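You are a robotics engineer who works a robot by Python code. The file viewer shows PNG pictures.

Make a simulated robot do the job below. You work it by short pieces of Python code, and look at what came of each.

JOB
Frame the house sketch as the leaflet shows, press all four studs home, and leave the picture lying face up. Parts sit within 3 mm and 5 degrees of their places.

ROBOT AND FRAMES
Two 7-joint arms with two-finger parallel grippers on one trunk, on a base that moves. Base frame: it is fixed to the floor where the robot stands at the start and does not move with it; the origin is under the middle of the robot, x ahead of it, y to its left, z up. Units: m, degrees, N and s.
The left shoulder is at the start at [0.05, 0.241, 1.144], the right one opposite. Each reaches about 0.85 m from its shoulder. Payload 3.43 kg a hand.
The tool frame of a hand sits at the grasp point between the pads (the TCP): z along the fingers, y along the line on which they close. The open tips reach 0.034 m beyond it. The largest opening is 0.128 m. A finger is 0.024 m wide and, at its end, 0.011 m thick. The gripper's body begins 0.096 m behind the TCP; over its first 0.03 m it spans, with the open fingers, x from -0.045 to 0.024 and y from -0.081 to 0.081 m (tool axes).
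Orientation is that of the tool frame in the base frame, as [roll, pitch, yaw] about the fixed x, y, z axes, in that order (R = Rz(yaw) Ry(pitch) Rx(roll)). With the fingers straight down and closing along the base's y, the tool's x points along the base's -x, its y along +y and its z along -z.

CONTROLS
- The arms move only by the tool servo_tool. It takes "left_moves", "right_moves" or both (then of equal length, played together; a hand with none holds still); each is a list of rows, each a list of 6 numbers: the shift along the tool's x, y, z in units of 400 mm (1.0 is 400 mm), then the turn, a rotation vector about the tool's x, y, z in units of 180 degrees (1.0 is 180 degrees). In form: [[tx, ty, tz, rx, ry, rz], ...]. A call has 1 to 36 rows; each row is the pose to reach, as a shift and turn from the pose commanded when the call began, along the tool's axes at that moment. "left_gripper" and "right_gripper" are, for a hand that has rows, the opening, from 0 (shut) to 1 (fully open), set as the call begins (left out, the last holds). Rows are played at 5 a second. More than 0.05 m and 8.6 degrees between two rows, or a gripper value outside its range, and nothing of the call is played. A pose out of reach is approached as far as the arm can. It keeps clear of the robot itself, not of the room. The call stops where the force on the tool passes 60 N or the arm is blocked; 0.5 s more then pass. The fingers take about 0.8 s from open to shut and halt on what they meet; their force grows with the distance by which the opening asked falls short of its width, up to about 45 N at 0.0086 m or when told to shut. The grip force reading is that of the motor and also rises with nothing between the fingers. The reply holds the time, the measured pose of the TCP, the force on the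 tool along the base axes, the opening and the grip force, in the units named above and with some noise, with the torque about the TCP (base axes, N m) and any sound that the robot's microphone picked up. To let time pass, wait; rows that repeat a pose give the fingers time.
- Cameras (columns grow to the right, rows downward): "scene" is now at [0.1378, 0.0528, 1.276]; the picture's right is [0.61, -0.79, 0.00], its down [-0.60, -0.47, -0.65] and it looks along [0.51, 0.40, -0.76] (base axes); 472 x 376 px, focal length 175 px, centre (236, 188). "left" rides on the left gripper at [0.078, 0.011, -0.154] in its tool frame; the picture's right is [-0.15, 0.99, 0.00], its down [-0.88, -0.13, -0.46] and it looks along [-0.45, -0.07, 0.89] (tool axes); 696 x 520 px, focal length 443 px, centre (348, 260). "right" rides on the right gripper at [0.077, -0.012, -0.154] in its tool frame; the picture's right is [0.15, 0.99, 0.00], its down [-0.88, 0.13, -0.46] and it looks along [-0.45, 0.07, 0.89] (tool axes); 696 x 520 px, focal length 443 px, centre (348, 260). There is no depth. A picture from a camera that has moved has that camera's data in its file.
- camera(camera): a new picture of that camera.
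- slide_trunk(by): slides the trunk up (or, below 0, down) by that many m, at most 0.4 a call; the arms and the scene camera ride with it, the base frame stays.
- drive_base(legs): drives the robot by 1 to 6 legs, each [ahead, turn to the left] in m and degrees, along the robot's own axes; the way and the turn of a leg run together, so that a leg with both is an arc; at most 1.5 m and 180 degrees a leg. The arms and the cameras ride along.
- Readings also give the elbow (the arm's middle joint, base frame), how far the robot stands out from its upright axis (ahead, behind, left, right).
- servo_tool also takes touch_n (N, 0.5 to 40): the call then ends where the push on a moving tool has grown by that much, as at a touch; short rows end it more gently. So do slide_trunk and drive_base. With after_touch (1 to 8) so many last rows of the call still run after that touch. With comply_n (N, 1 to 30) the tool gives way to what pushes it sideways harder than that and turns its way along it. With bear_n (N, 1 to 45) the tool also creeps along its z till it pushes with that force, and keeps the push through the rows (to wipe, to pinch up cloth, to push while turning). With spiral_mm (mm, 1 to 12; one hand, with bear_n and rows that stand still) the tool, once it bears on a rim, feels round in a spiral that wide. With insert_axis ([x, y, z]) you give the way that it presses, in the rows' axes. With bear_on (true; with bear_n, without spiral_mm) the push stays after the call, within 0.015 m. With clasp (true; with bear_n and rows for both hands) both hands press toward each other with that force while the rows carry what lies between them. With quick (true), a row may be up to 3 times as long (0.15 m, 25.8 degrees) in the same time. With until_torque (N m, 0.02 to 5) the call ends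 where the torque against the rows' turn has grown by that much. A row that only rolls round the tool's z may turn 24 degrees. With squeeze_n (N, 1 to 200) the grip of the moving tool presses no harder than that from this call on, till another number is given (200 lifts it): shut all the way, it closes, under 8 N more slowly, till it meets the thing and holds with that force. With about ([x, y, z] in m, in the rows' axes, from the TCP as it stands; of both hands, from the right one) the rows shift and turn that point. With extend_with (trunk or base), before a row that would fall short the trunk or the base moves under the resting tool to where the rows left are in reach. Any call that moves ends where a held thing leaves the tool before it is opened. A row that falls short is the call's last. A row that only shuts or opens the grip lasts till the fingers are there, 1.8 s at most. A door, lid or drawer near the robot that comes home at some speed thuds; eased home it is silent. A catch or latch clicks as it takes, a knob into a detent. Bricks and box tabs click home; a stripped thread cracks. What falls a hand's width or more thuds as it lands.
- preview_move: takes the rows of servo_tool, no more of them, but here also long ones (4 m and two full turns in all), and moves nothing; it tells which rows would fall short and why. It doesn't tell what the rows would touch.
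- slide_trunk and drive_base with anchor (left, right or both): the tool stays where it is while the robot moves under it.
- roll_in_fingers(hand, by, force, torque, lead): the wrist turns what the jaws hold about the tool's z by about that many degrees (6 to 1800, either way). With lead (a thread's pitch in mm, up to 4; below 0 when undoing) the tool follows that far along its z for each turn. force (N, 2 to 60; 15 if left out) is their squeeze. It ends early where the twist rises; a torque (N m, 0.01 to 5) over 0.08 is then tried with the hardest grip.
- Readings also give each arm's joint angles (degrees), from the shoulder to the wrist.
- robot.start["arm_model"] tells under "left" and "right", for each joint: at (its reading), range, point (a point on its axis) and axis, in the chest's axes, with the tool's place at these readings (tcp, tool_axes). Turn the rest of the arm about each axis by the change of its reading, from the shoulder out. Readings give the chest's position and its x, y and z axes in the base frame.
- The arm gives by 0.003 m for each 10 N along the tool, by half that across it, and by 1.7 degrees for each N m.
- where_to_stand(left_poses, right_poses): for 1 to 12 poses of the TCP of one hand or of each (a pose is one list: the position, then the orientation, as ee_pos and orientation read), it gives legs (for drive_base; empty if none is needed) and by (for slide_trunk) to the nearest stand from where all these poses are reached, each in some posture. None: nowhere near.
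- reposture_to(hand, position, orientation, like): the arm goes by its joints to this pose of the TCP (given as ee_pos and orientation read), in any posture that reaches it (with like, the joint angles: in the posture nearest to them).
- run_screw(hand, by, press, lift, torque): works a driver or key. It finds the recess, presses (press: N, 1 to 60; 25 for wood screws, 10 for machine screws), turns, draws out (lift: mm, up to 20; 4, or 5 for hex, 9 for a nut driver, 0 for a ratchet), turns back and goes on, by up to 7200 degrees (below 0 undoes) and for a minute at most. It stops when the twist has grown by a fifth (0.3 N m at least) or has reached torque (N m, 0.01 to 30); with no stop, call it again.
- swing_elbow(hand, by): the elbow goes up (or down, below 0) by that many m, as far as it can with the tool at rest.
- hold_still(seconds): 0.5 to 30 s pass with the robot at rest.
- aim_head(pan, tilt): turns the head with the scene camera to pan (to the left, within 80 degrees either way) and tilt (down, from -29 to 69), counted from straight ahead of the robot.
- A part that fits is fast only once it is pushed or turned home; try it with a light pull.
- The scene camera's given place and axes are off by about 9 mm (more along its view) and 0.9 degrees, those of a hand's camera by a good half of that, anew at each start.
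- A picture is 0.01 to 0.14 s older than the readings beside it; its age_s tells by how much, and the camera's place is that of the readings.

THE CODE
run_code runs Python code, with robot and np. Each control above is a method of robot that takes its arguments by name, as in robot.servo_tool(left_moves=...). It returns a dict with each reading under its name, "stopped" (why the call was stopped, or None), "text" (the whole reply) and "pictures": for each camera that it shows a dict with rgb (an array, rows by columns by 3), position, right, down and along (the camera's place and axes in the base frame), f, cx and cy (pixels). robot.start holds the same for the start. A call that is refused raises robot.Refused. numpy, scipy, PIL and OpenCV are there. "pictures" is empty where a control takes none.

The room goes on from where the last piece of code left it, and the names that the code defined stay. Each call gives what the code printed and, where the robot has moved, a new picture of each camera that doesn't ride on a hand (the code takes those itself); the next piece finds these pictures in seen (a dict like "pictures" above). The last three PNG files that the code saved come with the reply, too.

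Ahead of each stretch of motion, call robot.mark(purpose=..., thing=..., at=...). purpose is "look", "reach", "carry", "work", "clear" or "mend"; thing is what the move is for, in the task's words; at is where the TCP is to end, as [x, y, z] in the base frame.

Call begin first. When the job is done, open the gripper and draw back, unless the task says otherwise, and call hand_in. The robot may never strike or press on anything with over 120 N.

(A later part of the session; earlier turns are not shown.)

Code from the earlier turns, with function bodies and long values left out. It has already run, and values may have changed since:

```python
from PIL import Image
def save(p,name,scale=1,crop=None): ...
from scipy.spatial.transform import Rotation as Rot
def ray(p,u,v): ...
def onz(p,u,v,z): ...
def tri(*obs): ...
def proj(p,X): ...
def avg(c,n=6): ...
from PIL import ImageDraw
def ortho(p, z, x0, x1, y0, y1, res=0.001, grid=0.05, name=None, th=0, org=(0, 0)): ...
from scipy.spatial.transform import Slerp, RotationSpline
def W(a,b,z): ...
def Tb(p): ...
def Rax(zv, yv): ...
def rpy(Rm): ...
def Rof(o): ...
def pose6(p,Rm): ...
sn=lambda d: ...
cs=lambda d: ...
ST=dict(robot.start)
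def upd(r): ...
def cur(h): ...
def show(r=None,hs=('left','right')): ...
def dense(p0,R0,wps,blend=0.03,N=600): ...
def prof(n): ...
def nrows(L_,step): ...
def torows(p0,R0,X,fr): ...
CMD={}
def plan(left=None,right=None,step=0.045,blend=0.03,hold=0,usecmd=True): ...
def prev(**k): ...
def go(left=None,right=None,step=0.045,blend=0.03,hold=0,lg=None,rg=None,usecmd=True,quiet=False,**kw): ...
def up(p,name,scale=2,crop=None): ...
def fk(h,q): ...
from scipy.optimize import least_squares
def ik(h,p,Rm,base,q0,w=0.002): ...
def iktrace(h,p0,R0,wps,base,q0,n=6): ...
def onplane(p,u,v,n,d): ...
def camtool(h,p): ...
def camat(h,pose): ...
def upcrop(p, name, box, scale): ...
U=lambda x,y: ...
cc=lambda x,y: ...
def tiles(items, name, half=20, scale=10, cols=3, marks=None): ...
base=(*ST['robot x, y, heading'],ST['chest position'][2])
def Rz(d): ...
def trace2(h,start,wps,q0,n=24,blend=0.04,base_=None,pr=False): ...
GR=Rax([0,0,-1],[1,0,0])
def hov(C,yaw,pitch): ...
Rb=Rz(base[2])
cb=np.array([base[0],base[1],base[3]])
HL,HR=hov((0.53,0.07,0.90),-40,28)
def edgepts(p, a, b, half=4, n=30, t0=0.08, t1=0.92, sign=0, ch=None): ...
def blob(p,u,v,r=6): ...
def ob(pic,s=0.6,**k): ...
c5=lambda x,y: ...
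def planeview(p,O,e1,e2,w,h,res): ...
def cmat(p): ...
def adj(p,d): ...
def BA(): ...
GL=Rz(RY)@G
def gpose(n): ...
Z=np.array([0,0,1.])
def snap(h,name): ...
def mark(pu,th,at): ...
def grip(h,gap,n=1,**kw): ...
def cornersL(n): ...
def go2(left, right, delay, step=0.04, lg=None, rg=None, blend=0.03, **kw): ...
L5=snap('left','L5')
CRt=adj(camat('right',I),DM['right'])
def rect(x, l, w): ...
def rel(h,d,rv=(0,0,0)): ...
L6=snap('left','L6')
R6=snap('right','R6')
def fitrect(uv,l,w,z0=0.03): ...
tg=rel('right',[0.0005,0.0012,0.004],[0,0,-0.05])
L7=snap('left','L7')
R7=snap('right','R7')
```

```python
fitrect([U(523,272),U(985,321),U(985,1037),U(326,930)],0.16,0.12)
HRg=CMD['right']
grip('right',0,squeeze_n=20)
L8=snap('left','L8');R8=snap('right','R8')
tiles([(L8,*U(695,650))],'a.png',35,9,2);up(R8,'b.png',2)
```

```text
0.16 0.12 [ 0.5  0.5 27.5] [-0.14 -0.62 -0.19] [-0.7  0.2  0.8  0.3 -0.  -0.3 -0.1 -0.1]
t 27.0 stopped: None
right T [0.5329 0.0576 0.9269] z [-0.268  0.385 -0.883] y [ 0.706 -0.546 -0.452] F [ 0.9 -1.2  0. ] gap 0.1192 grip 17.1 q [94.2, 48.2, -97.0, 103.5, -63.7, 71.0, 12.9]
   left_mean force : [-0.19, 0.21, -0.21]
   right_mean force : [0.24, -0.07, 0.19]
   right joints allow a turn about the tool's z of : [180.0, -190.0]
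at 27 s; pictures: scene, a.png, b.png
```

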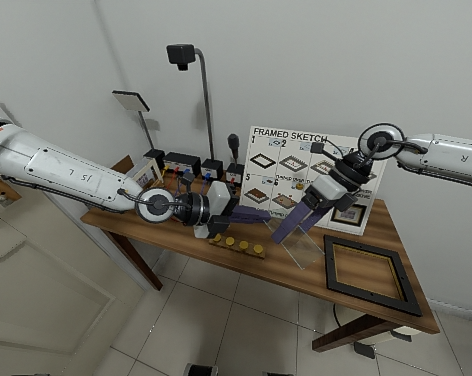

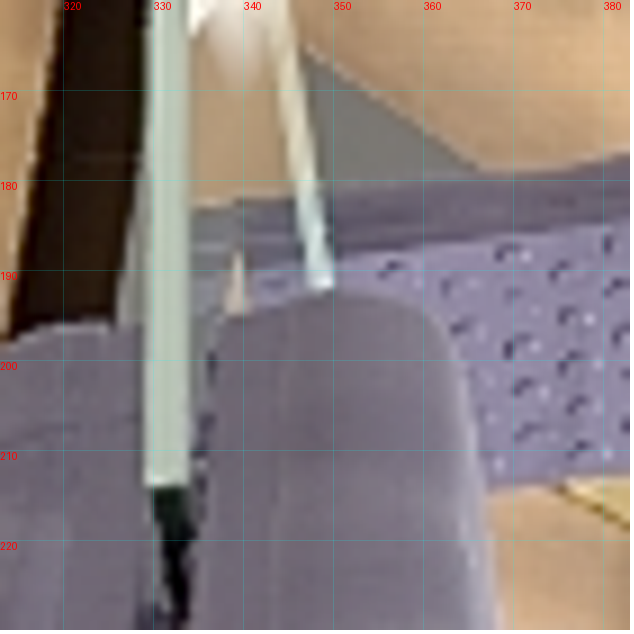

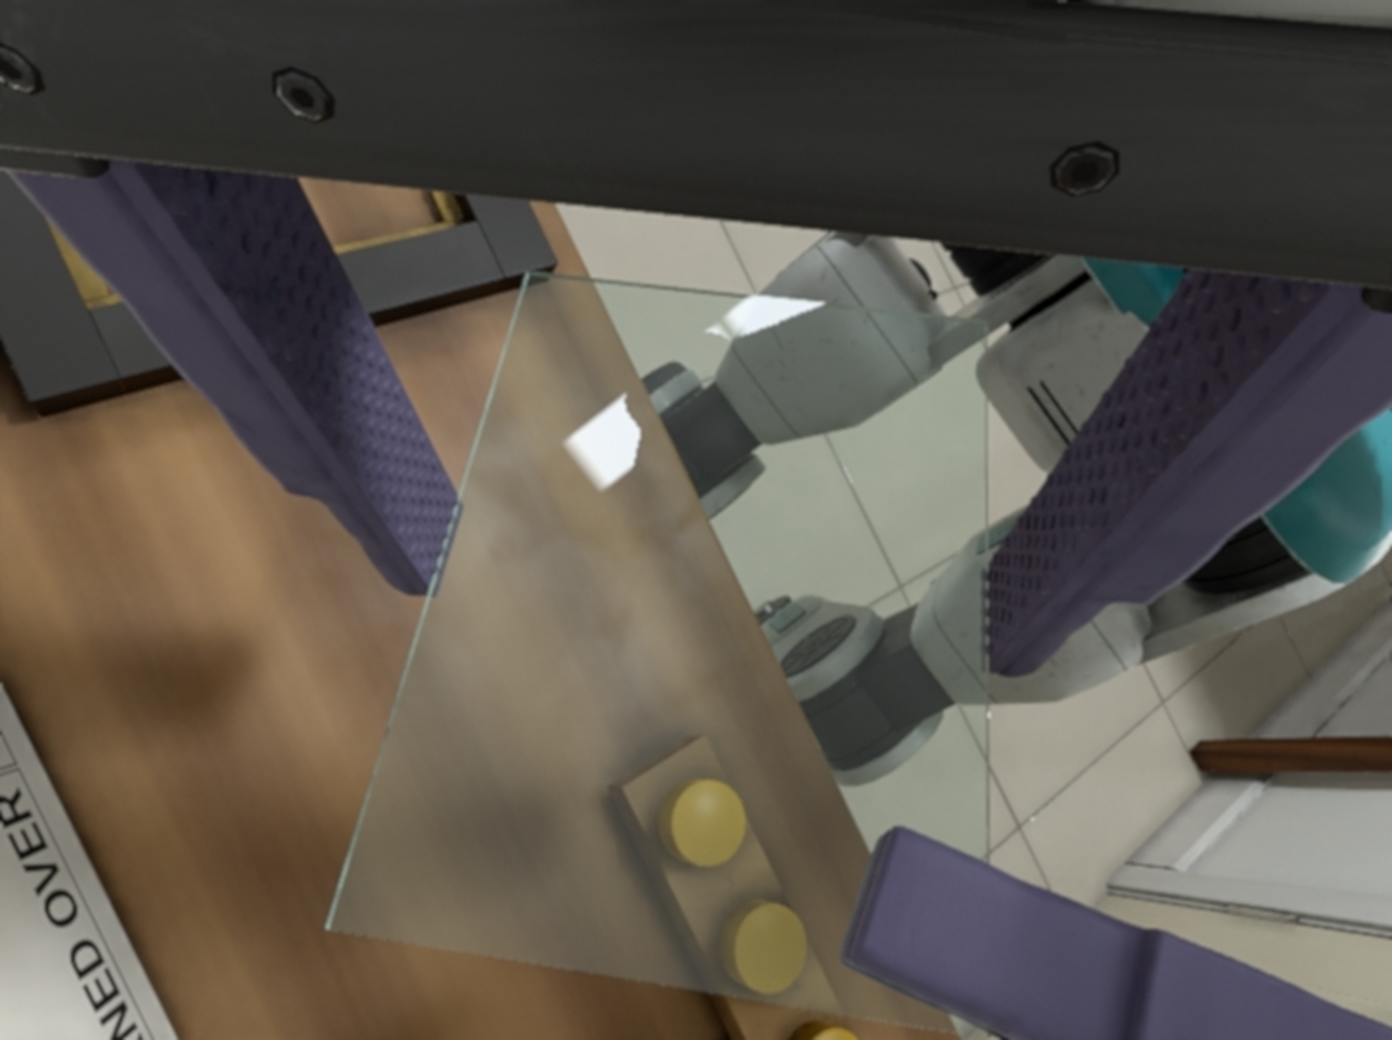

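```python
Rmid=Slerp([0,1],Rot.from_matrix([GL,HL[1]]))(0.35).as_matrix()
def backpath(n): return [(HL[0]-0.06*HL[1][:,2],HL[1]),(W(0.52,0.47,1.02),Rmid),(gpose(n)+0.055*Z,GL)]
GF=Rz(0.15)@GR
tofr=[(W(0.55,-0.14,0.885),GF),(W(0.55,-0.1575,0.838),GF)]
r=prev(left=backpath('mat'));r2=prev(right=tofr)
if 'every row' in r['text'] and 'every row' in r2['text']:
    mark('clear','pane',HL[0])
    grip('left',0.02)
    mark('carry','pane',tofr[-1][0])
    go2(backpath('mat'),tofr,True,blend=0.02)
    L9=snap('left','L9');R9=snap('right','R9');up(L9,'a.png',1);up(R9,'b.png',2)
```

```text
{'left_moves': 22}
left hand would fall short: row 13 (row 13: joint 2 at its end (1 is at the shoulder); short by 0.011 m and 4.0 degrees; another posture of the arm reaches the last pose; with extend_with the robot looks for a place from which the rows are in reach)
{'right_moves': 9}
every row is in reach
at 27 s; pictures: scene
```

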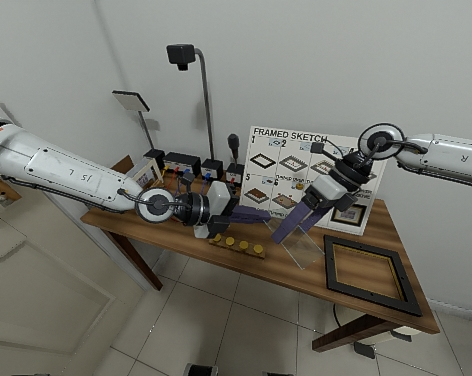

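```python
for midp,f in[((0.52,0.50,1.07),0.35),((0.52,0.50,1.04),0.3),((0.55,0.48,1.04),0.35),((0.52,0.47,1.05),0.25)]:
    Rm_=Slerp([0,1],Rot.from_matrix([GL,HL[1]]))(f).as_matrix()
    r=prev(left=[(HL[0]-0.05*HL[1][:,2],HL[1]),(W(*midp),Rm_),(gpose('mat')+0.055*Z,GL),(gpose('mat'),GL)])
```

```text
{'left_moves': 23}
every row is in reach
{'left_moves': 23}
left hand would fall short: row 13 (row 13: joint 2 at its end (1 is at the shoulder); short by 0.019 m and 6.0 degrees; another posture of the arm reaches the last pose; with extend_with the robot looks for a place from which the rows are in reach)
{'left_moves': 23}
every row is in reach
{'left_moves': 23}
every row is in reach
at 27 s; pictures: scene
```

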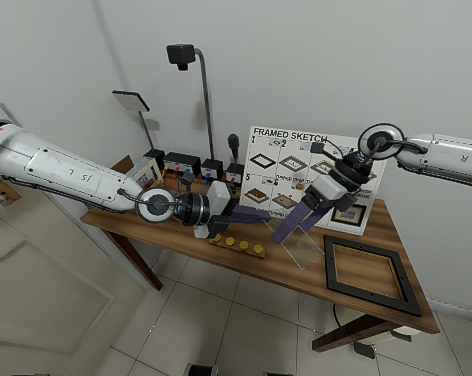

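```python
def backpath(n): return [(HL[0]-0.05*HL[1][:,2],HL[1]),(W(0.55,0.48,1.04),Rmid),(gpose(n)+0.055*Z,GL)]
r=prev(left=backpath('mat'),step=0.04,blend=0.02)
if 'every row' in r['text']:
    mark('clear','pane',HL[0])
    grip('left',0.02)
    mark('carry','pane',tofr[-1][0])
    go2(backpath('mat'),tofr,True,blend=0.02)
    L9=snap('left','L9');R9=snap('right','R9');up(L9,'a.png',1);up(R9,'b.png',2)
```

```text
{'left_moves': 25}
every row is in reach
t 27.8 stopped: None
left T [0.5204 0.1575 0.9418] z [ 0.508 -0.721 -0.471] y [ 0.27  -0.386  0.882] F [-0.3  0.2 -0.3] gap 0.0195 grip 0.0 q [-66.2, 146.0, 43.2, 123.8, -36.7, -15.0, 43.6]
   left_mean force : [-0.01, 0.07, 0.43]
   right_mean force : [0.23, 0.11, 0.0]
   left joints allow a turn about the tool's z of : [220.0, -130.0]
left 25 err [ -19.7 -175.6   51.8] 69.49
right 25 err [-16.  203.2  85.2] 45.66
t 31.1 stopped: None
left T [0.5394 0.4242 1.0256] z [ 0.689 -0.201 -0.696] y [0.667 0.55  0.502] F [-0.2 -0.  -0.2] gap 0.0195 grip 0.1 q [-18.2, 147.2, 2.6, 123.8, 13.8, 1.9, 74.0]
right T [0.534  0.0457 0.9232] z [-0.263  0.362 -0.894] y [ 0.736 -0.524 -0.428] F [-0.3 -0.1 -0.4] gap 0.119 grip 17.0 q [94.4, 49.2, -97.1, 103.9, -64.5, 72.4, 10.4]
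   left hand out of reach, approached as far as the arm can : row 14 (row 14: joint 2 at its end (1 is at the shoulder); short by 0.009 m and 3.0 degrees)
   left joints allow a turn about the tool's z of : [340.0, -110.0]
   right joints allow a turn about the tool's z of : [180.0, -180.0]
at 31 s; pictures: scene, a.png, b.png
```

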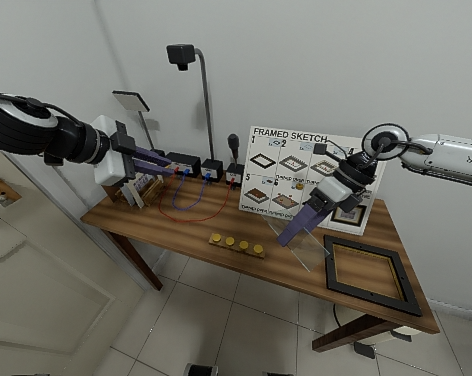

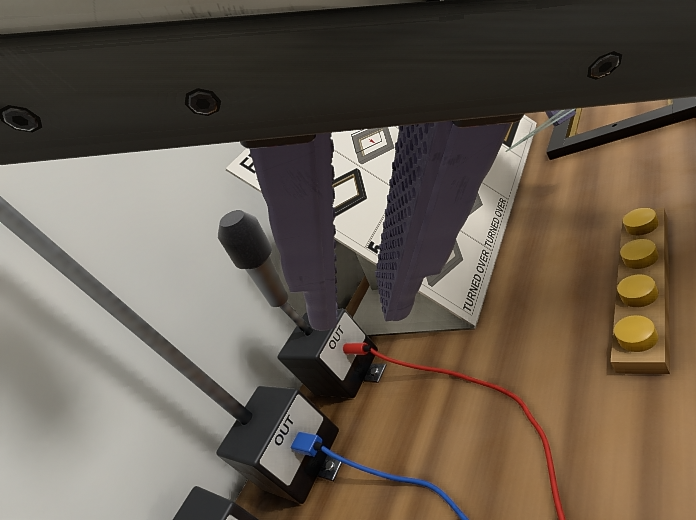

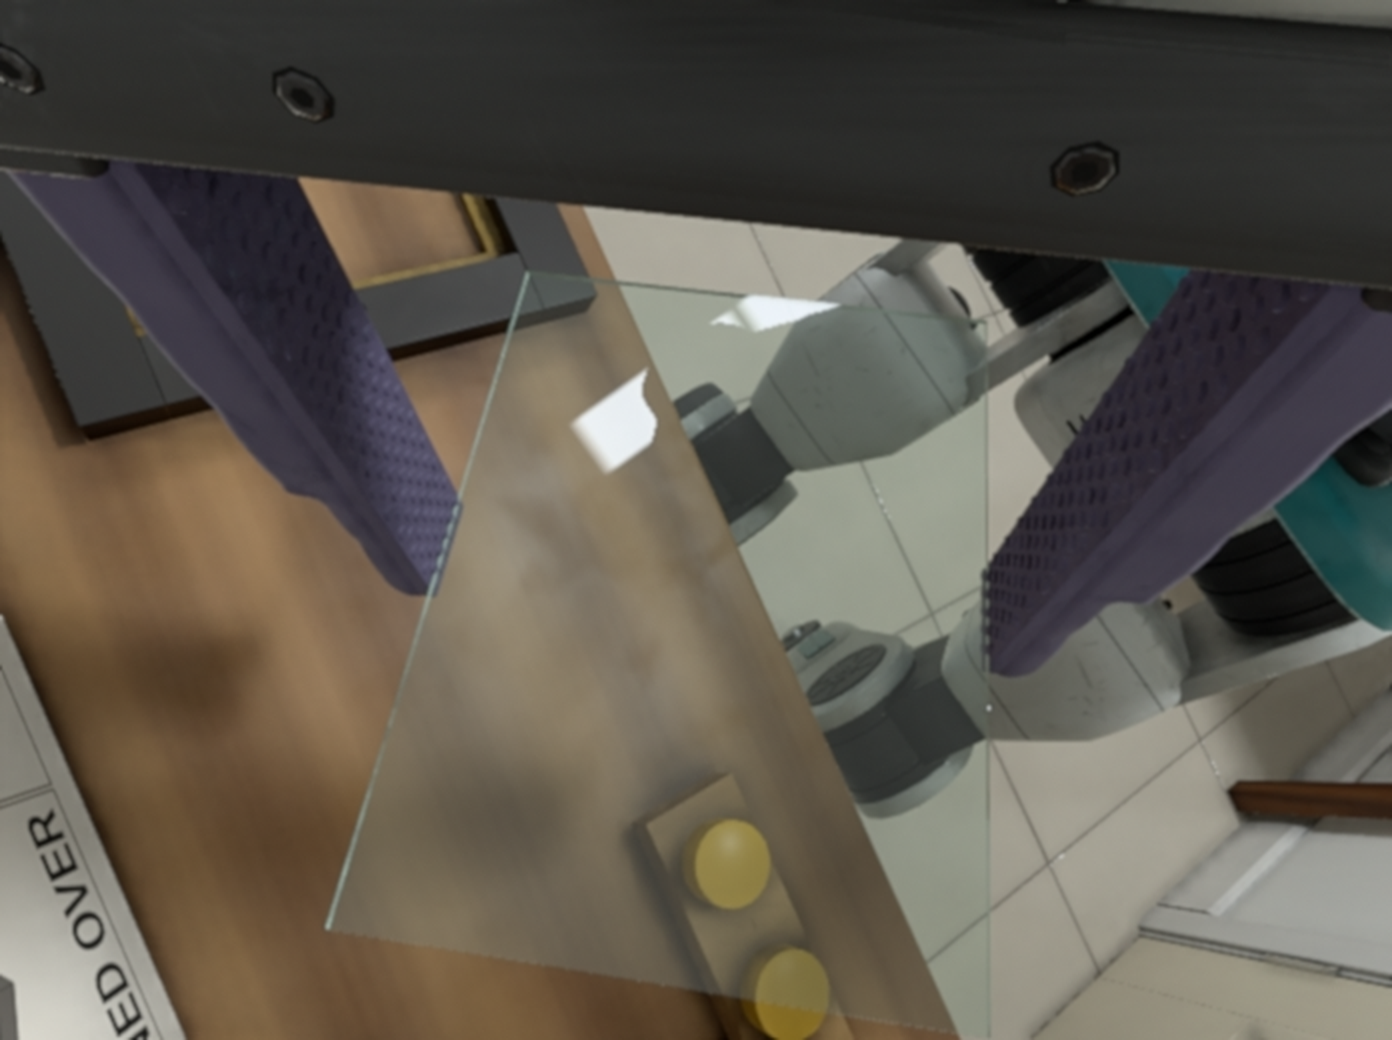

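```python
print(Tb(ST['left_elbow']))
mark('mend','left arm posture',cur('left')[0])
r=upd(robot.swing_elbow(hand='left',by=-0.30));show(r,['left']);print(Tb(ST['left_elbow']))
r=prev(left=[(gpose('mat')+0.055*Z,GL),(gpose('mat'),GL)])
```

```text
[0.1497 0.5125 1.3837]
t 33.8 stopped: None
left T [0.5388 0.424  1.0243] z [ 0.689 -0.2   -0.697] y [0.667 0.55  0.502] F [-0.1  0.6 -0.2] gap 0.0195 grip 0.0 q [-36.8, 114.0, 38.3, 123.8, -96.3, 36.3, 165.9]
   left hand out of reach, approached as far as the arm can : row 1
[0.1209 0.6214 1.2426]
{'left_moves': 12}
every row is in reach
at 34 s; pictures: scene
```

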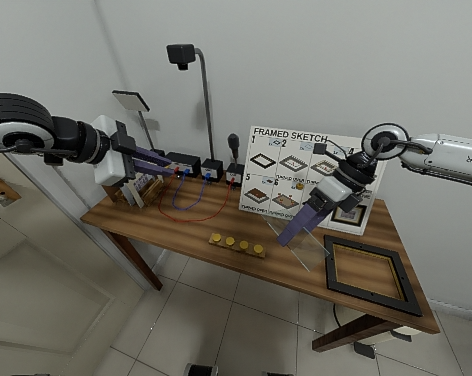

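```python
def fwdpath(n): return [(gpose(n)+0.16*Z,GL),(W(0.52,0.50,1.07),Rmid),HL]
r=prev(left=[(gpose('mat')+0.055*Z,GL),(gpose('mat'),GL)]+fwdpath('mat')+backpath('sketch'),step=0.075,blend=0.01)
q=trace2('left',cur('left'),[(gpose('mat')+0.055*Z,GL),(gpose('mat'),GL)],ST['left_joint angles'],n=8,pr=True)
q=trace2('left',(gpose('mat'),GL),fwdpath('mat'),q,n=12,pr=True)
q0=np.array(ST['left_joint angles'])
for lk in([76,56,-51,80,74,-95,0.],[-55,120,45,80,115,-65,0.]):
    qg,e,pts=ik('left',gpose('mat')+0.09*Z,GL,base,np.array(lk),0.01);print(qg.round(),e)
    for f in np.linspace(0,1,7):
        t,Rm,pts=fk('left',q0+(qg-q0)*f);print(Tb(Rb@t+cb).round(2),Tb(Rb@Rm[:,2]).round(2),Tb(Rb@pts[3]+cb).round(2),Tb(Rb@pts[5]+cb).round(2))
```

```text
{'left_moves': 34}
every row is in reach
[0.54 0.42 1.02] [-37. 114.  38. 123. -96.  36. 165.] 0.0 [0.12 0.62 1.24] [0.38 0.47 1.19]
[0.54 0.45 1.02] [-61. 108.  67. 119. -98.  51. 169.] 0.01 [0.13 0.63 1.19] [0.39 0.48 1.19]
[0.55 0.48 1.01] [-63. 109.  69. 112. -92.  56. 169.] 0.11 [0.13 0.63 1.19] [0.41 0.51 1.2 ]
[0.55 0.51 1.  ] [-27. 139.  11. 108. -60.  27. 169.] 0.0 [0.16 0.55 1.35] [0.42 0.52 1.2 ]
[0.55 0.54 0.99] [-30. 142.  10. 101. -50.  32. 169.] 0.0 [0.18 0.54 1.35] [0.45 0.54 1.2 ]
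[0.56 0.57 0.98] [-34. 144.   9.  92. -41.  39. 169.] 0.01 [0.2  0.53 1.34] [0.47 0.56 1.2 ]
[0.56 0.59 0.97] [-41. 144.  11.  82. -35.  46. 169.] 0.06 [0.22 0.54 1.32] [0.49 0.6  1.2 ]
[0.56 0.6  0.92] [-48. 144.  10.  80. -34.  42. 169.] 0.07 [0.24 0.54 1.3 ] [0.5  0.6  1.15]
left len 0.46 end [-48. 144.  10.  80. -34.  42. 169.] maxstep [36. 29. 58. 10. 32. 29.  4.] min|j6| 27.0 maxj4 123.0 err 0.109 elbow [0.24 0.54 1.3 ] wrist [0.5  0.6  1.15]
[0.56 0.6  0.92] [-48. 144.  10.  80. -34.  42. 169.] 0.07 [0.24 0.54 1.3 ] [0.5  0.6  1.15]
[0.56 0.6  1.01] [-39. 144.  12.  76. -34.  54. 169.] 0.08 [0.22 0.54 1.33] [0.5  0.61 1.24]
[0.56 0.59 1.08] [-32. 144.  15.  76. -36.  61. 169.] 0.05 [0.2  0.53 1.35] [0.49 0.59 1.3 ]
[0.54 0.56 1.08] [-23. 140.  13.  92. -44.  50. 166.] 0.0 [0.15 0.54 1.36] [0.45 0.56 1.29]
[0.53 0.53 1.07] [-16. 135.  12. 105. -52.  41. 160.] 0.0 [0.12 0.55 1.35] [0.41 0.54 1.27]
[0.52 0.5  1.07] [-11. 130.  10. 115. -60.  33. 153.] 0.0 [0.09 0.57 1.34] [0.38 0.52 1.25]
[0.52 0.44 1.05] [-12. 130.   8. 124. -70.  20. 152.] 0.0 [0.1  0.57 1.34] [0.36 0.49 1.22]
[0.52 0.39 1.03] [ -22.  124.   17.  130. -101.   17.  165.] 0.0 [0.11 0.59 1.3 ] [0.35 0.45 1.18]
[0.52 0.33 1.01] [ -42.  119.   34.  132. -124.   19.  169.] 0.0 [0.14 0.61 1.25] [0.35 0.43 1.14]
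[0.52 0.27 0.98] [ -60.  121.   48.  132. -141.   17.  169.] 0.0 [0.18 0.61 1.22] [0.36 0.4  1.11]
[0.52 0.22 0.96] [ -63.  132.   48.  127. -152.   10.  169.] 0.12 [0.23 0.59 1.23] [0.39 0.37 1.09]
[0.52 0.16 0.94] [ -63.  144.   47.  122. -159.    5.  169.] 0.27 [0.28 0.54 1.25] [0.41 0.33 1.09]
left len 1.01 end [ -63.  144.   47.  122. -159.    5.  169.] maxstep [19. 12. 17. 16. 31. 13. 14.] min|j6| 5.0 maxj4 132.0 err 0.271 elbow [0.28 0.54 1.25] wrist [0.41 0.33 1.09]
[  78.   54.  -52.   78.   73. -100.    9.] 1.2363472489214995e-05
[0.54 0.42 1.03] [ 0.69 -0.2  -0.7 ] [0.12 0.62 1.24] [0.37 0.47 1.19]
[0.57 0.48 1.15] [ 0.91 -0.32 -0.26] [0.06 0.62 1.22] [0.35 0.55 1.21]
[0.56 0.62 1.27] [0.97 0.01 0.25] [0.04 0.63 1.17] [0.33 0.62 1.21]
[0.53 0.79 1.26] [0.79 0.54 0.28] [0.05 0.63 1.12] [0.34 0.66 1.19]
[0.53 0.84 1.13] [ 0.63  0.76 -0.19] [0.09 0.63 1.08] [0.38 0.67 1.18]
[0.56 0.76 1.02] [ 0.52  0.47 -0.71] [0.16 0.62 1.08] [0.44 0.64 1.19]
[0.56 0.6  1.01] [ 0.26  0.02 -0.97] [0.22 0.6  1.11] [0.5  0.6  1.24]
[-51. 128.  46.  78. 113. -69.   7.] 1.3062936464759587e-05
[0.54 0.42 1.03] [ 0.69 -0.2  -0.7 ] [0.12 0.62 1.24] [0.37 0.47 1.19]
[0.57 0.38 1.08] [ 0.74 -0.47 -0.49] [0.13 0.61 1.25] [0.4  0.49 1.2 ]
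[0.64 0.42 1.16] [ 0.9  -0.39 -0.2 ] [0.14 0.61 1.25] [0.42 0.51 1.2 ]
[0.68 0.53 1.19] [ 0.99 -0.02 -0.11] [0.16 0.6  1.26] [0.45 0.53 1.21]
[0.67 0.64 1.14] [ 0.88  0.34 -0.33] [0.17 0.6  1.26] [0.47 0.56 1.22]
[0.62 0.67 1.06] [ 0.59  0.38 -0.71] [0.18 0.6  1.26] [0.48 0.58 1.23]
[0.56 0.6  1.01] [ 0.26  0.02 -0.97] [0.2  0.59 1.26] [0.5  0.6  1.24]
at 34 s; pictures: scene
```

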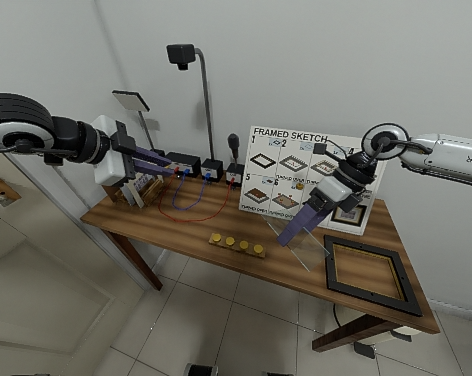

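```python
for tp,f_ in[((0.50,0.45,1.0),0),((0.48,0.46,0.98),0),((0.50,0.45,0.98),0.2),((0.47,0.42,0.98),0.1)]:
    Rm_=Slerp([0,1],Rot.from_matrix([GL,HL[1]]))(f_).as_matrix()
    for lk in([60,65,-52,120,74,-90,30.],):
        qg,e,pts=ik('left',W(*tp),Rm_,base,np.array(lk),0.01);print(tp,f_,qg.round(),round(e,3))
        for f in np.linspace(0,1,7)[1:]:
            t,Rm,pts=fk('left',q0+(qg-q0)*f);print('  ',Tb(Rb@t+cb).round(2),Tb(Rb@Rm[:,2]).round(2),Tb(Rb@pts[3]+cb).round(2),Tb(Rb@pts[5]+cb).round(2))
```

```text
(0.5, 0.45, 1.0) 0 [  73.   54.  -52.  111.   78. -105.   40.] 0.0
   [0.55 0.43 1.14] [ 0.87 -0.41 -0.28] [0.06 0.62 1.22] [0.35 0.53 1.2 ]
   [0.56 0.52 1.25] [ 0.96 -0.16  0.22] [0.04 0.63 1.17] [0.33 0.56 1.2 ]
   [0.55 0.65 1.25] [0.91 0.33 0.27] [0.05 0.63 1.12] [0.34 0.57 1.18]
   [0.56 0.68 1.14] [ 0.84  0.52 -0.17] [0.09 0.63 1.08] [0.36 0.56 1.18]
   [0.56 0.58 1.03] [ 0.68  0.28 -0.68] [0.15 0.62 1.07] [0.4  0.51 1.19]
   [0.5  0.45 1.  ] [ 0.26  0.02 -0.97] [0.22 0.6  1.1 ] [0.44 0.45 1.23]
(0.48, 0.46, 0.98) 0 [  68.   59.  -51.  115.   78. -102.   39.] 0.0
   [0.55 0.42 1.13] [ 0.85 -0.42 -0.3 ] [0.07 0.62 1.22] [0.35 0.52 1.2 ]
   [0.56 0.51 1.24] [ 0.96 -0.2   0.17] [0.04 0.63 1.18] [0.33 0.55 1.19]
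   [0.55 0.63 1.24] [0.93 0.27 0.25] [0.04 0.63 1.13] [0.33 0.56 1.18]
   [0.56 0.67 1.14] [ 0.86  0.49 -0.16] [0.08 0.63 1.09] [0.35 0.55 1.17]
   [0.55 0.58 1.02] [ 0.68  0.29 -0.67] [0.13 0.62 1.08] [0.39 0.51 1.18]
   [0.48 0.46 0.98] [ 0.26  0.02 -0.97] [0.19 0.61 1.09] [0.42 0.46 1.21]
(0.5, 0.45, 0.98) 0.2 [ 63.  65. -50. 123.  71. -86.  16.] 0.0
   [0.54 0.41 1.11] [ 0.82 -0.44 -0.37] [0.07 0.62 1.22] [0.35 0.51 1.2 ]
   [0.55 0.46 1.21] [ 0.95 -0.31  0.06] [0.04 0.63 1.19] [0.33 0.54 1.19]
   [0.55 0.56 1.23] [0.97 0.07 0.22] [0.04 0.63 1.14] [0.32 0.54 1.18]
   [0.56 0.61 1.16] [ 0.94  0.33 -0.05] [0.06 0.63 1.11] [0.34 0.53 1.17]
   [0.56 0.56 1.05] [ 0.82  0.25 -0.51] [0.1  0.63 1.09] [0.36 0.5  1.17]
   [0.5  0.45 0.98] [ 0.48 -0.01 -0.88] [0.16 0.62 1.09] [0.39 0.45 1.19]
(0.47, 0.42, 0.98) 0.1 [ 67.  60. -51. 126.  74. -97.  36.] 0.0
   [0.54 0.41 1.12] [ 0.83 -0.45 -0.33] [0.07 0.62 1.22] [0.34 0.51 1.2 ]
   [0.55 0.47 1.22] [ 0.95 -0.28  0.13] [0.04 0.63 1.18] [0.32 0.53 1.19]
   [0.55 0.57 1.24] [0.96 0.14 0.25] [0.04 0.63 1.13] [0.32 0.54 1.18]
   [0.56 0.6  1.15] [ 0.93  0.37 -0.09] [0.07 0.63 1.09] [0.34 0.51 1.17]
   [0.55 0.53 1.04] [ 0.78  0.23 -0.59] [0.12 0.62 1.08] [0.36 0.47 1.18]
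   [0.47 0.42 0.98] [ 0.37  0.02 -0.93] [0.18 0.61 1.09] [0.38 0.42 1.2 ]
at 34 s; pictures: none, as the robot has not moved
```

```python
Rm_=Slerp([0,1],Rot.from_matrix([GL,HL[1]]))(0.22).as_matrix();tp=W(0.52,0.46,1.0)
qg,e,pts=ik('left',tp,Rm_,base,np.array([63,62,-50,120,71,-86,16.]),0.01);print(qg.round(),e)
mark('mend','left arm posture',tp)
r=upd(robot.reposture_to(hand='left',position=[float(x) for x in tp],orientation=[float(x) for x in rpy(Rm_)],like=[float(x) for x in qg]));show(r,['left']);CMD.pop('left',None)
if r['stopped'] is None and ST['left_joint angles'][1]<90:
    mark('carry','pane',tofr[-1][0])
    go(left=[(gpose('mat')+0.055*Z,GL)],right=tofr,step=0.035,blend=0.02)
    L9=snap('left','L9');R9=snap('right','R9');up(L9,'a.png',1);up(R9,'b.png',2)
```

```text
[ 66.  63. -49. 118.  72. -87.  10.] 9.277427395736941e-06
t 38.6 stopped: None
left T [0.5204 0.4605 0.9983] z [ 0.503 -0.011 -0.864] y [0.365 0.909 0.201] F [-0.3  0.2  0. ] gap 0.0195 grip 0.1 q [64.8, 62.5, -47.8, 119.2, 71.3, -87.8, 11.0]
left rows 11 err mm [ 0.5 -0.4  1.1] deg 0.49
right rows 11 err mm [-0.6  2.1 -0.5] deg 0.18
t 41.3 stopped: None
left T [0.5596 0.5994 0.9749] z [ 0.264  0.011 -0.965] y [-0.068  0.998 -0.007] F [-0.7 -0.7  0.4] gap 0.0195 grip 0.0 q [71.2, 54.4, -49.1, 80.9, 71.7, -97.7, 9.5]
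right T [ 0.5494 -0.1554  0.8375] z [-0.     0.002 -1.   ] y [1.    0.005 0.   ] F [-0.5  0.3  0.5] gap 0.119 grip 17.2 q [93.1, 71.3, -106.8, 116.7, -95.4, 77.0, -31.3]
   left joints allow a turn about the tool's z of : [180.0, -170.0]
   right joints allow a turn about the tool's z of : [200.0, -140.0]
at 41 s; pictures: scene, a.png, b.png
```

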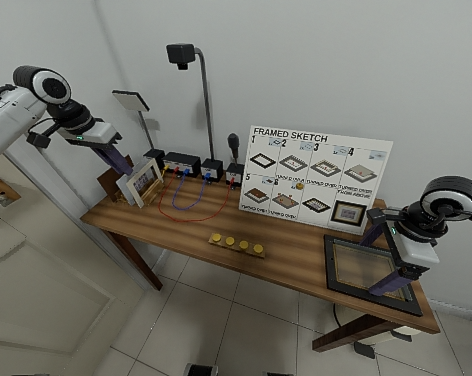

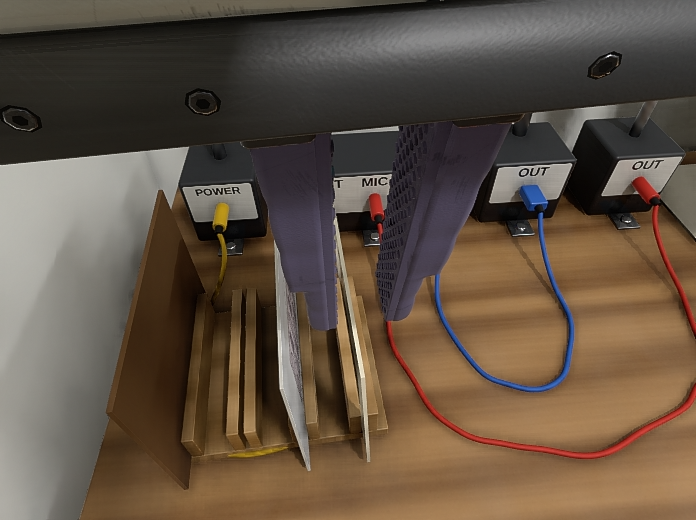

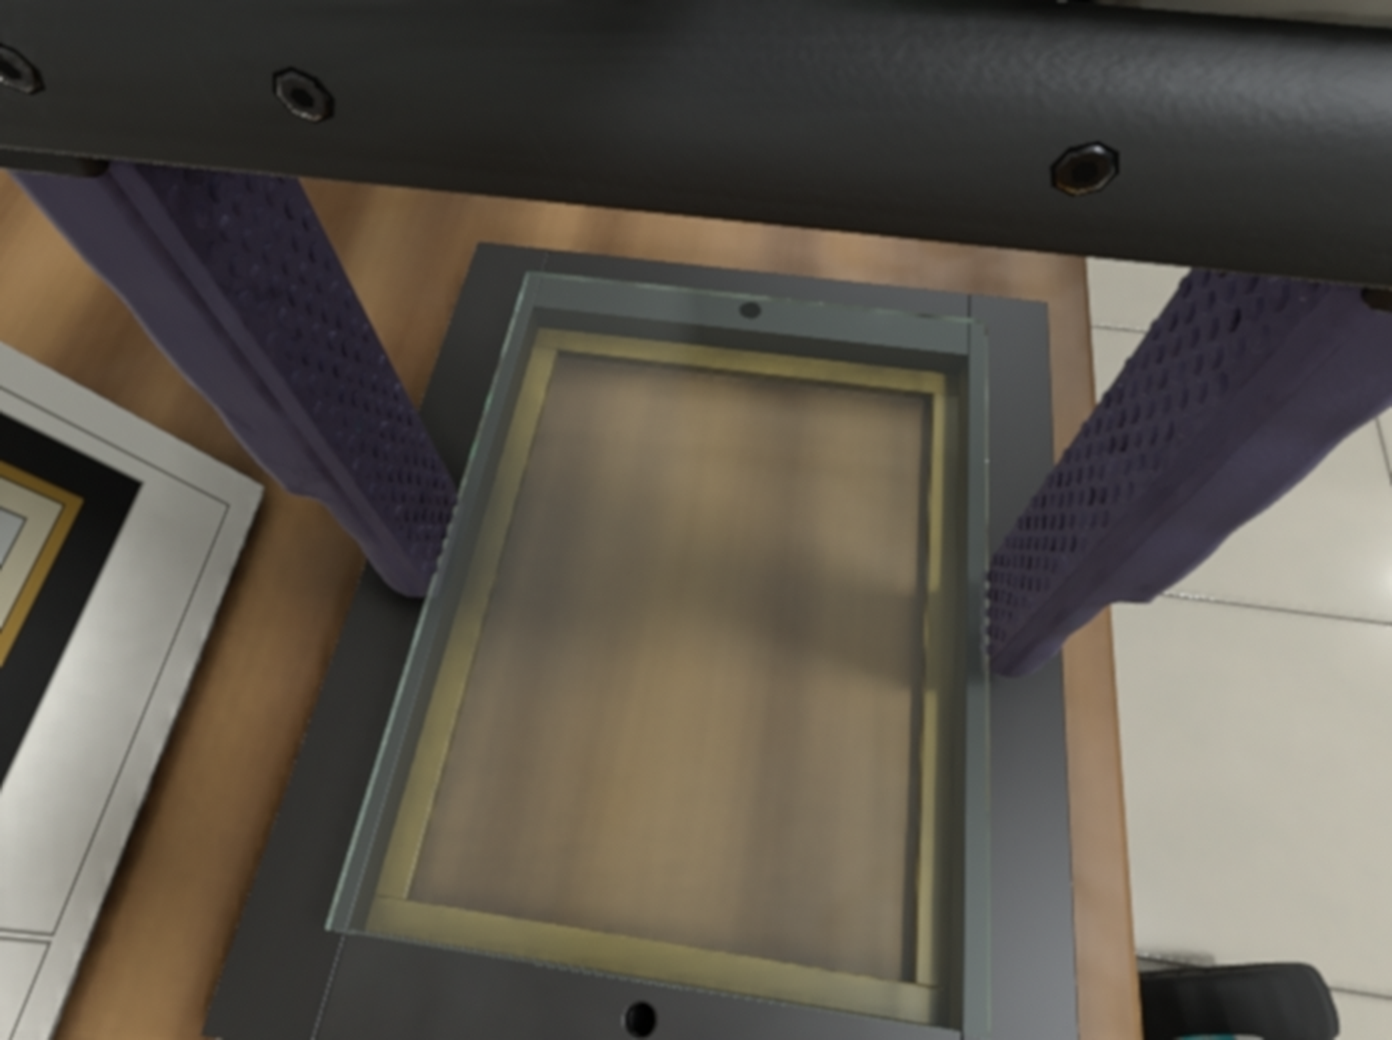

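```python
def toolview(p,z,name=None,res=0.00018,gam=0.7,cam=None,ext=(0.115,0.095)):
    q=dict(cam or CRt);q['rgb']=p['rgb']
    w=int(2*ext[1]/res);h=int(2*ext[0]/res)
    im=planeview(q,np.array([-ext[0],ext[1],z]),np.array([0,-1.,0]),np.array([1.,0,0]),w,h,res)
    im=Image.fromarray((255*(im/255.)**gam).astype(np.uint8))
    if name: im.save(name)
    return im
# frame model: inner 162 x 122 fixes the scale for now
def fmodel(x,rim=0.0225):
    Rm=Rot.from_rotvec(x[3:6]).as_matrix();return lambda a,b,c=0:x[:3]+Rm@[a,b,c]
def fitframe(p,x0,IL=0.081,IW=0.061,inner=True,holes=True,draw=None,tilt=0.006):
    x=np.array(list(x0)+[0.0225,0.0075]);
    for it,half in enumerate((6,3,2)):
        m=fmodel(x);rim=x[6];E=[]
        segs=[('o',0,-1,(-0.075,0.075)),('o',1,1,(-0.1,-0.04)),('o',1,1,(0.02,0.09)),('o',1,-1,(-0.1,-0.055)),('o',1,-1,(0.02,0.075))]
        if inner: segs+=[('i',0,-1,(-0.055,0.055)),('i',1,-1,(-0.075,0.07))]
        for kind,ax,sg,(t0,t1) in segs:
            d=sg*((IL,IW)[ax]+(rim if kind=='o' else 0))
            a,b=[proj(CRt,m(d,t) if ax==0 else m(t,d)) for t in(t0,t1)]
            for e in edgepts(p,a,b,half,14,0,1): E.append((kind,ax,sg,e[0],e[1]))
        H=[]
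        if holes:
            for sg in(1,-1):
                u,v=proj(CRt,m(sg*(IL+x[7]),0))
                if v>9: H.append((sg,blob(p,u,v,9 if sg<0 else int(min(13,v)))))
        def f(x):
            Rm=Rot.from_rotvec(x[3:6]).as_matrix();r=[]
            for kind,ax,sg,u,v in E:
                o,d=ray(CRt,u,v);o=Rm.T@(o-x[:3]);d=Rm.T@d;X=o-d*o[2]/d[2]
                r.append((X[ax]*sg-(IL,IW)[ax]-(x[6] if kind=='o' else 0))/0.0002)
            for sg,(u,v) in H:
                if sg<0: r+=list((proj(CRt,x[:3]+Rm@[sg*(IL+x[7]),0,0])-[u,v])/0.2)
                else: r+=list((proj(CRt,x[:3]+Rm@[sg*(IL+x[7]),0,0])-[u,v])/0.3)
            return np.array(r+[x[3]/tilt*3,x[4]/tilt*3,(x[6]-0.0225)/(0.001 if inner else 0.00001),(x[7]-0.0075)/(0.001 if inner else 0.00001)])
        s=least_squares(f,x,loss='soft_l1',x_scale=0.001);x=s.x
    print('frame',(x[:3]*1000).round(2),np.degrees(x[3:6]).round(2),(x[6:]*1000).round(2),'med res',np.median(np.abs(s.fun)).round(2),s.fun[len(E):].round(1))
    if draw:
        im=Image.fromarray(p['rgb']).resize((1392,1040),Image.BICUBIC);d=ImageDraw.Draw(im)
        for e in E: d.ellipse([e[3]*2-1,e[4]*2-1,e[3]*2+1,e[4]*2+1],fill='red')
        for _,(u,v) in H: d.ellipse([u*2-1,v*2-1,u*2+1,v*2+1],fill='red')
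        im.rotate(180).save(draw)
    return x
xf=fitframe(R9,[0,0,0.044,0,0,0],draw='a.png')
xp=fitrect([U(527,272),U(988,321),U(989,1037),U(329,930)],0.16,0.12)
tiles([(R9,*U(340,925)),(R9,*U(965,1010)),(R9,*U(535,290)),(R9,*U(975,340)),(R9,*U(640,995))],'b.png',22,10,3)
```

```text
frame [-0.88  1.11 43.16] [-0.02  0.1   0.09] [21.79  7.05] med res 0.31 [ 5.5 -0.1  0.3 -0.2 -0.2  0.8 -0.7 -0.5]
0.16 0.12 [ 0.4 -0.2 27.4] [-0.1  -0.52 -0.13] [-0.3  0.2  0.7  0.2 -0.1 -0.5 -0.2  0.2]
at 41 s; pictures: a.png, b.png
```

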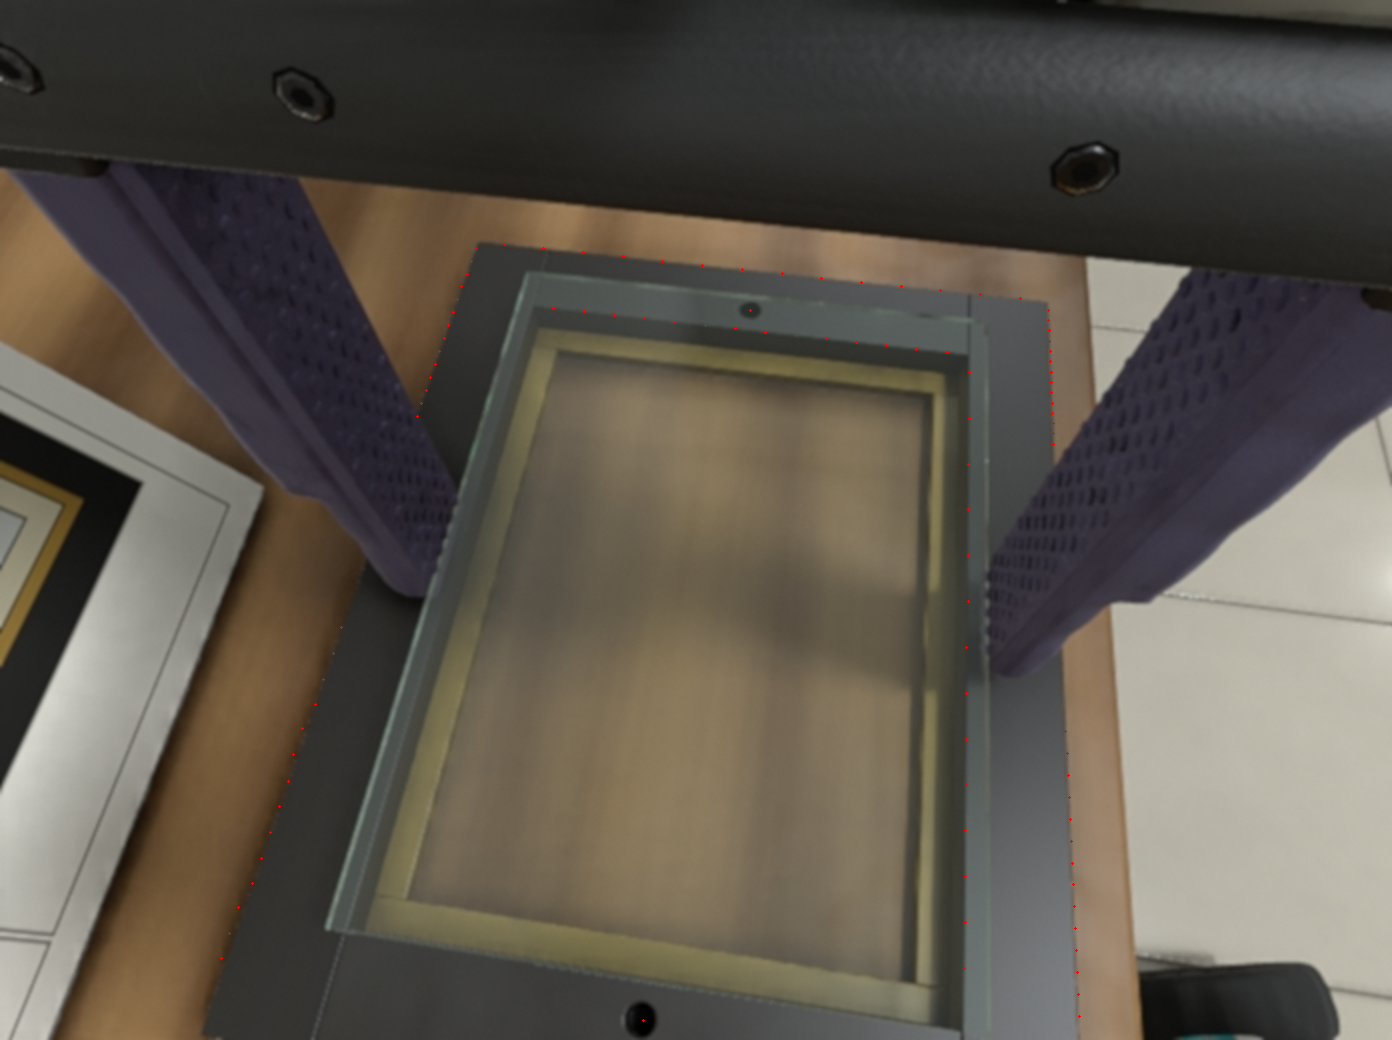

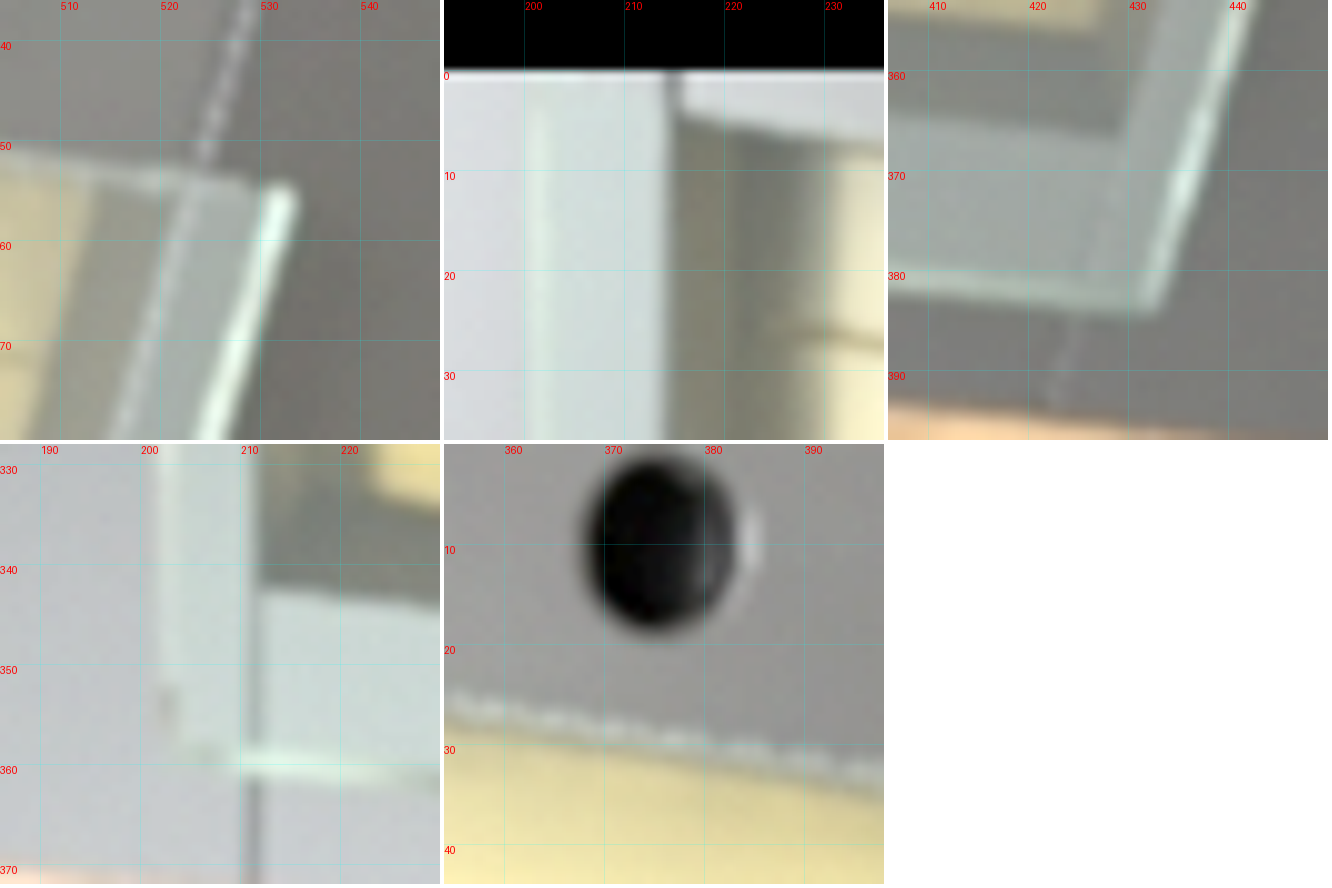

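```python
w1=rel('right',[-0.0011,0.0012,0.006],[0,0,0.2]);w2=rel('right',[-0.0011,0.0012,0.0135],[0,0,0.2])
mark('carry','pane',w2[0])
go(right=[w1,w2],step=0.003,blend=0,touch_n=2.5)
R10=snap('right','R10')
xf=fitframe(R10,[0,0,0.032,0,0,0],draw='a.png')
tiles([(R10,*U(340,925)),(R10,*U(975,1010)),(R10,*U(535,290)),(R10,*U(975,330)),(R10,*U(640,995))],'b.png',22,10,3)
```

```text
right rows 7 err mm [0.2 1.3 2.9] deg 0.27
t 43.2 stopped: stopped in row 7 (right hand): the force on the tool changed by as much as was asked; the commanded pose now lies on the row's line, as far along as the tool got
right T [ 0.5514 -0.1573  0.8274] z [-0.     0.002 -1.   ] y [1.    0.003 0.   ] F [1.1 0.1 0.4] gap 0.119 grip 17.4 q [91.8, 70.9, -107.1, 115.5, -96.2, 75.7, -31.9]
   right joints allow a turn about the tool's z of : [200.0, -140.0]
   stopped in row 7 (right hand) : the force on the tool changed by as much as was asked; the commanded pose now lies on the row's line, as far along as the tool got
frame [ 1.02 -1.54 33.11] [0.13 0.47 0.25] [21.79  8.09] med res 0.76 [ 0.7  0.   1.1  4.1 -0.7  0.6]
at 43 s; pictures: scene, a.png, b.png
```

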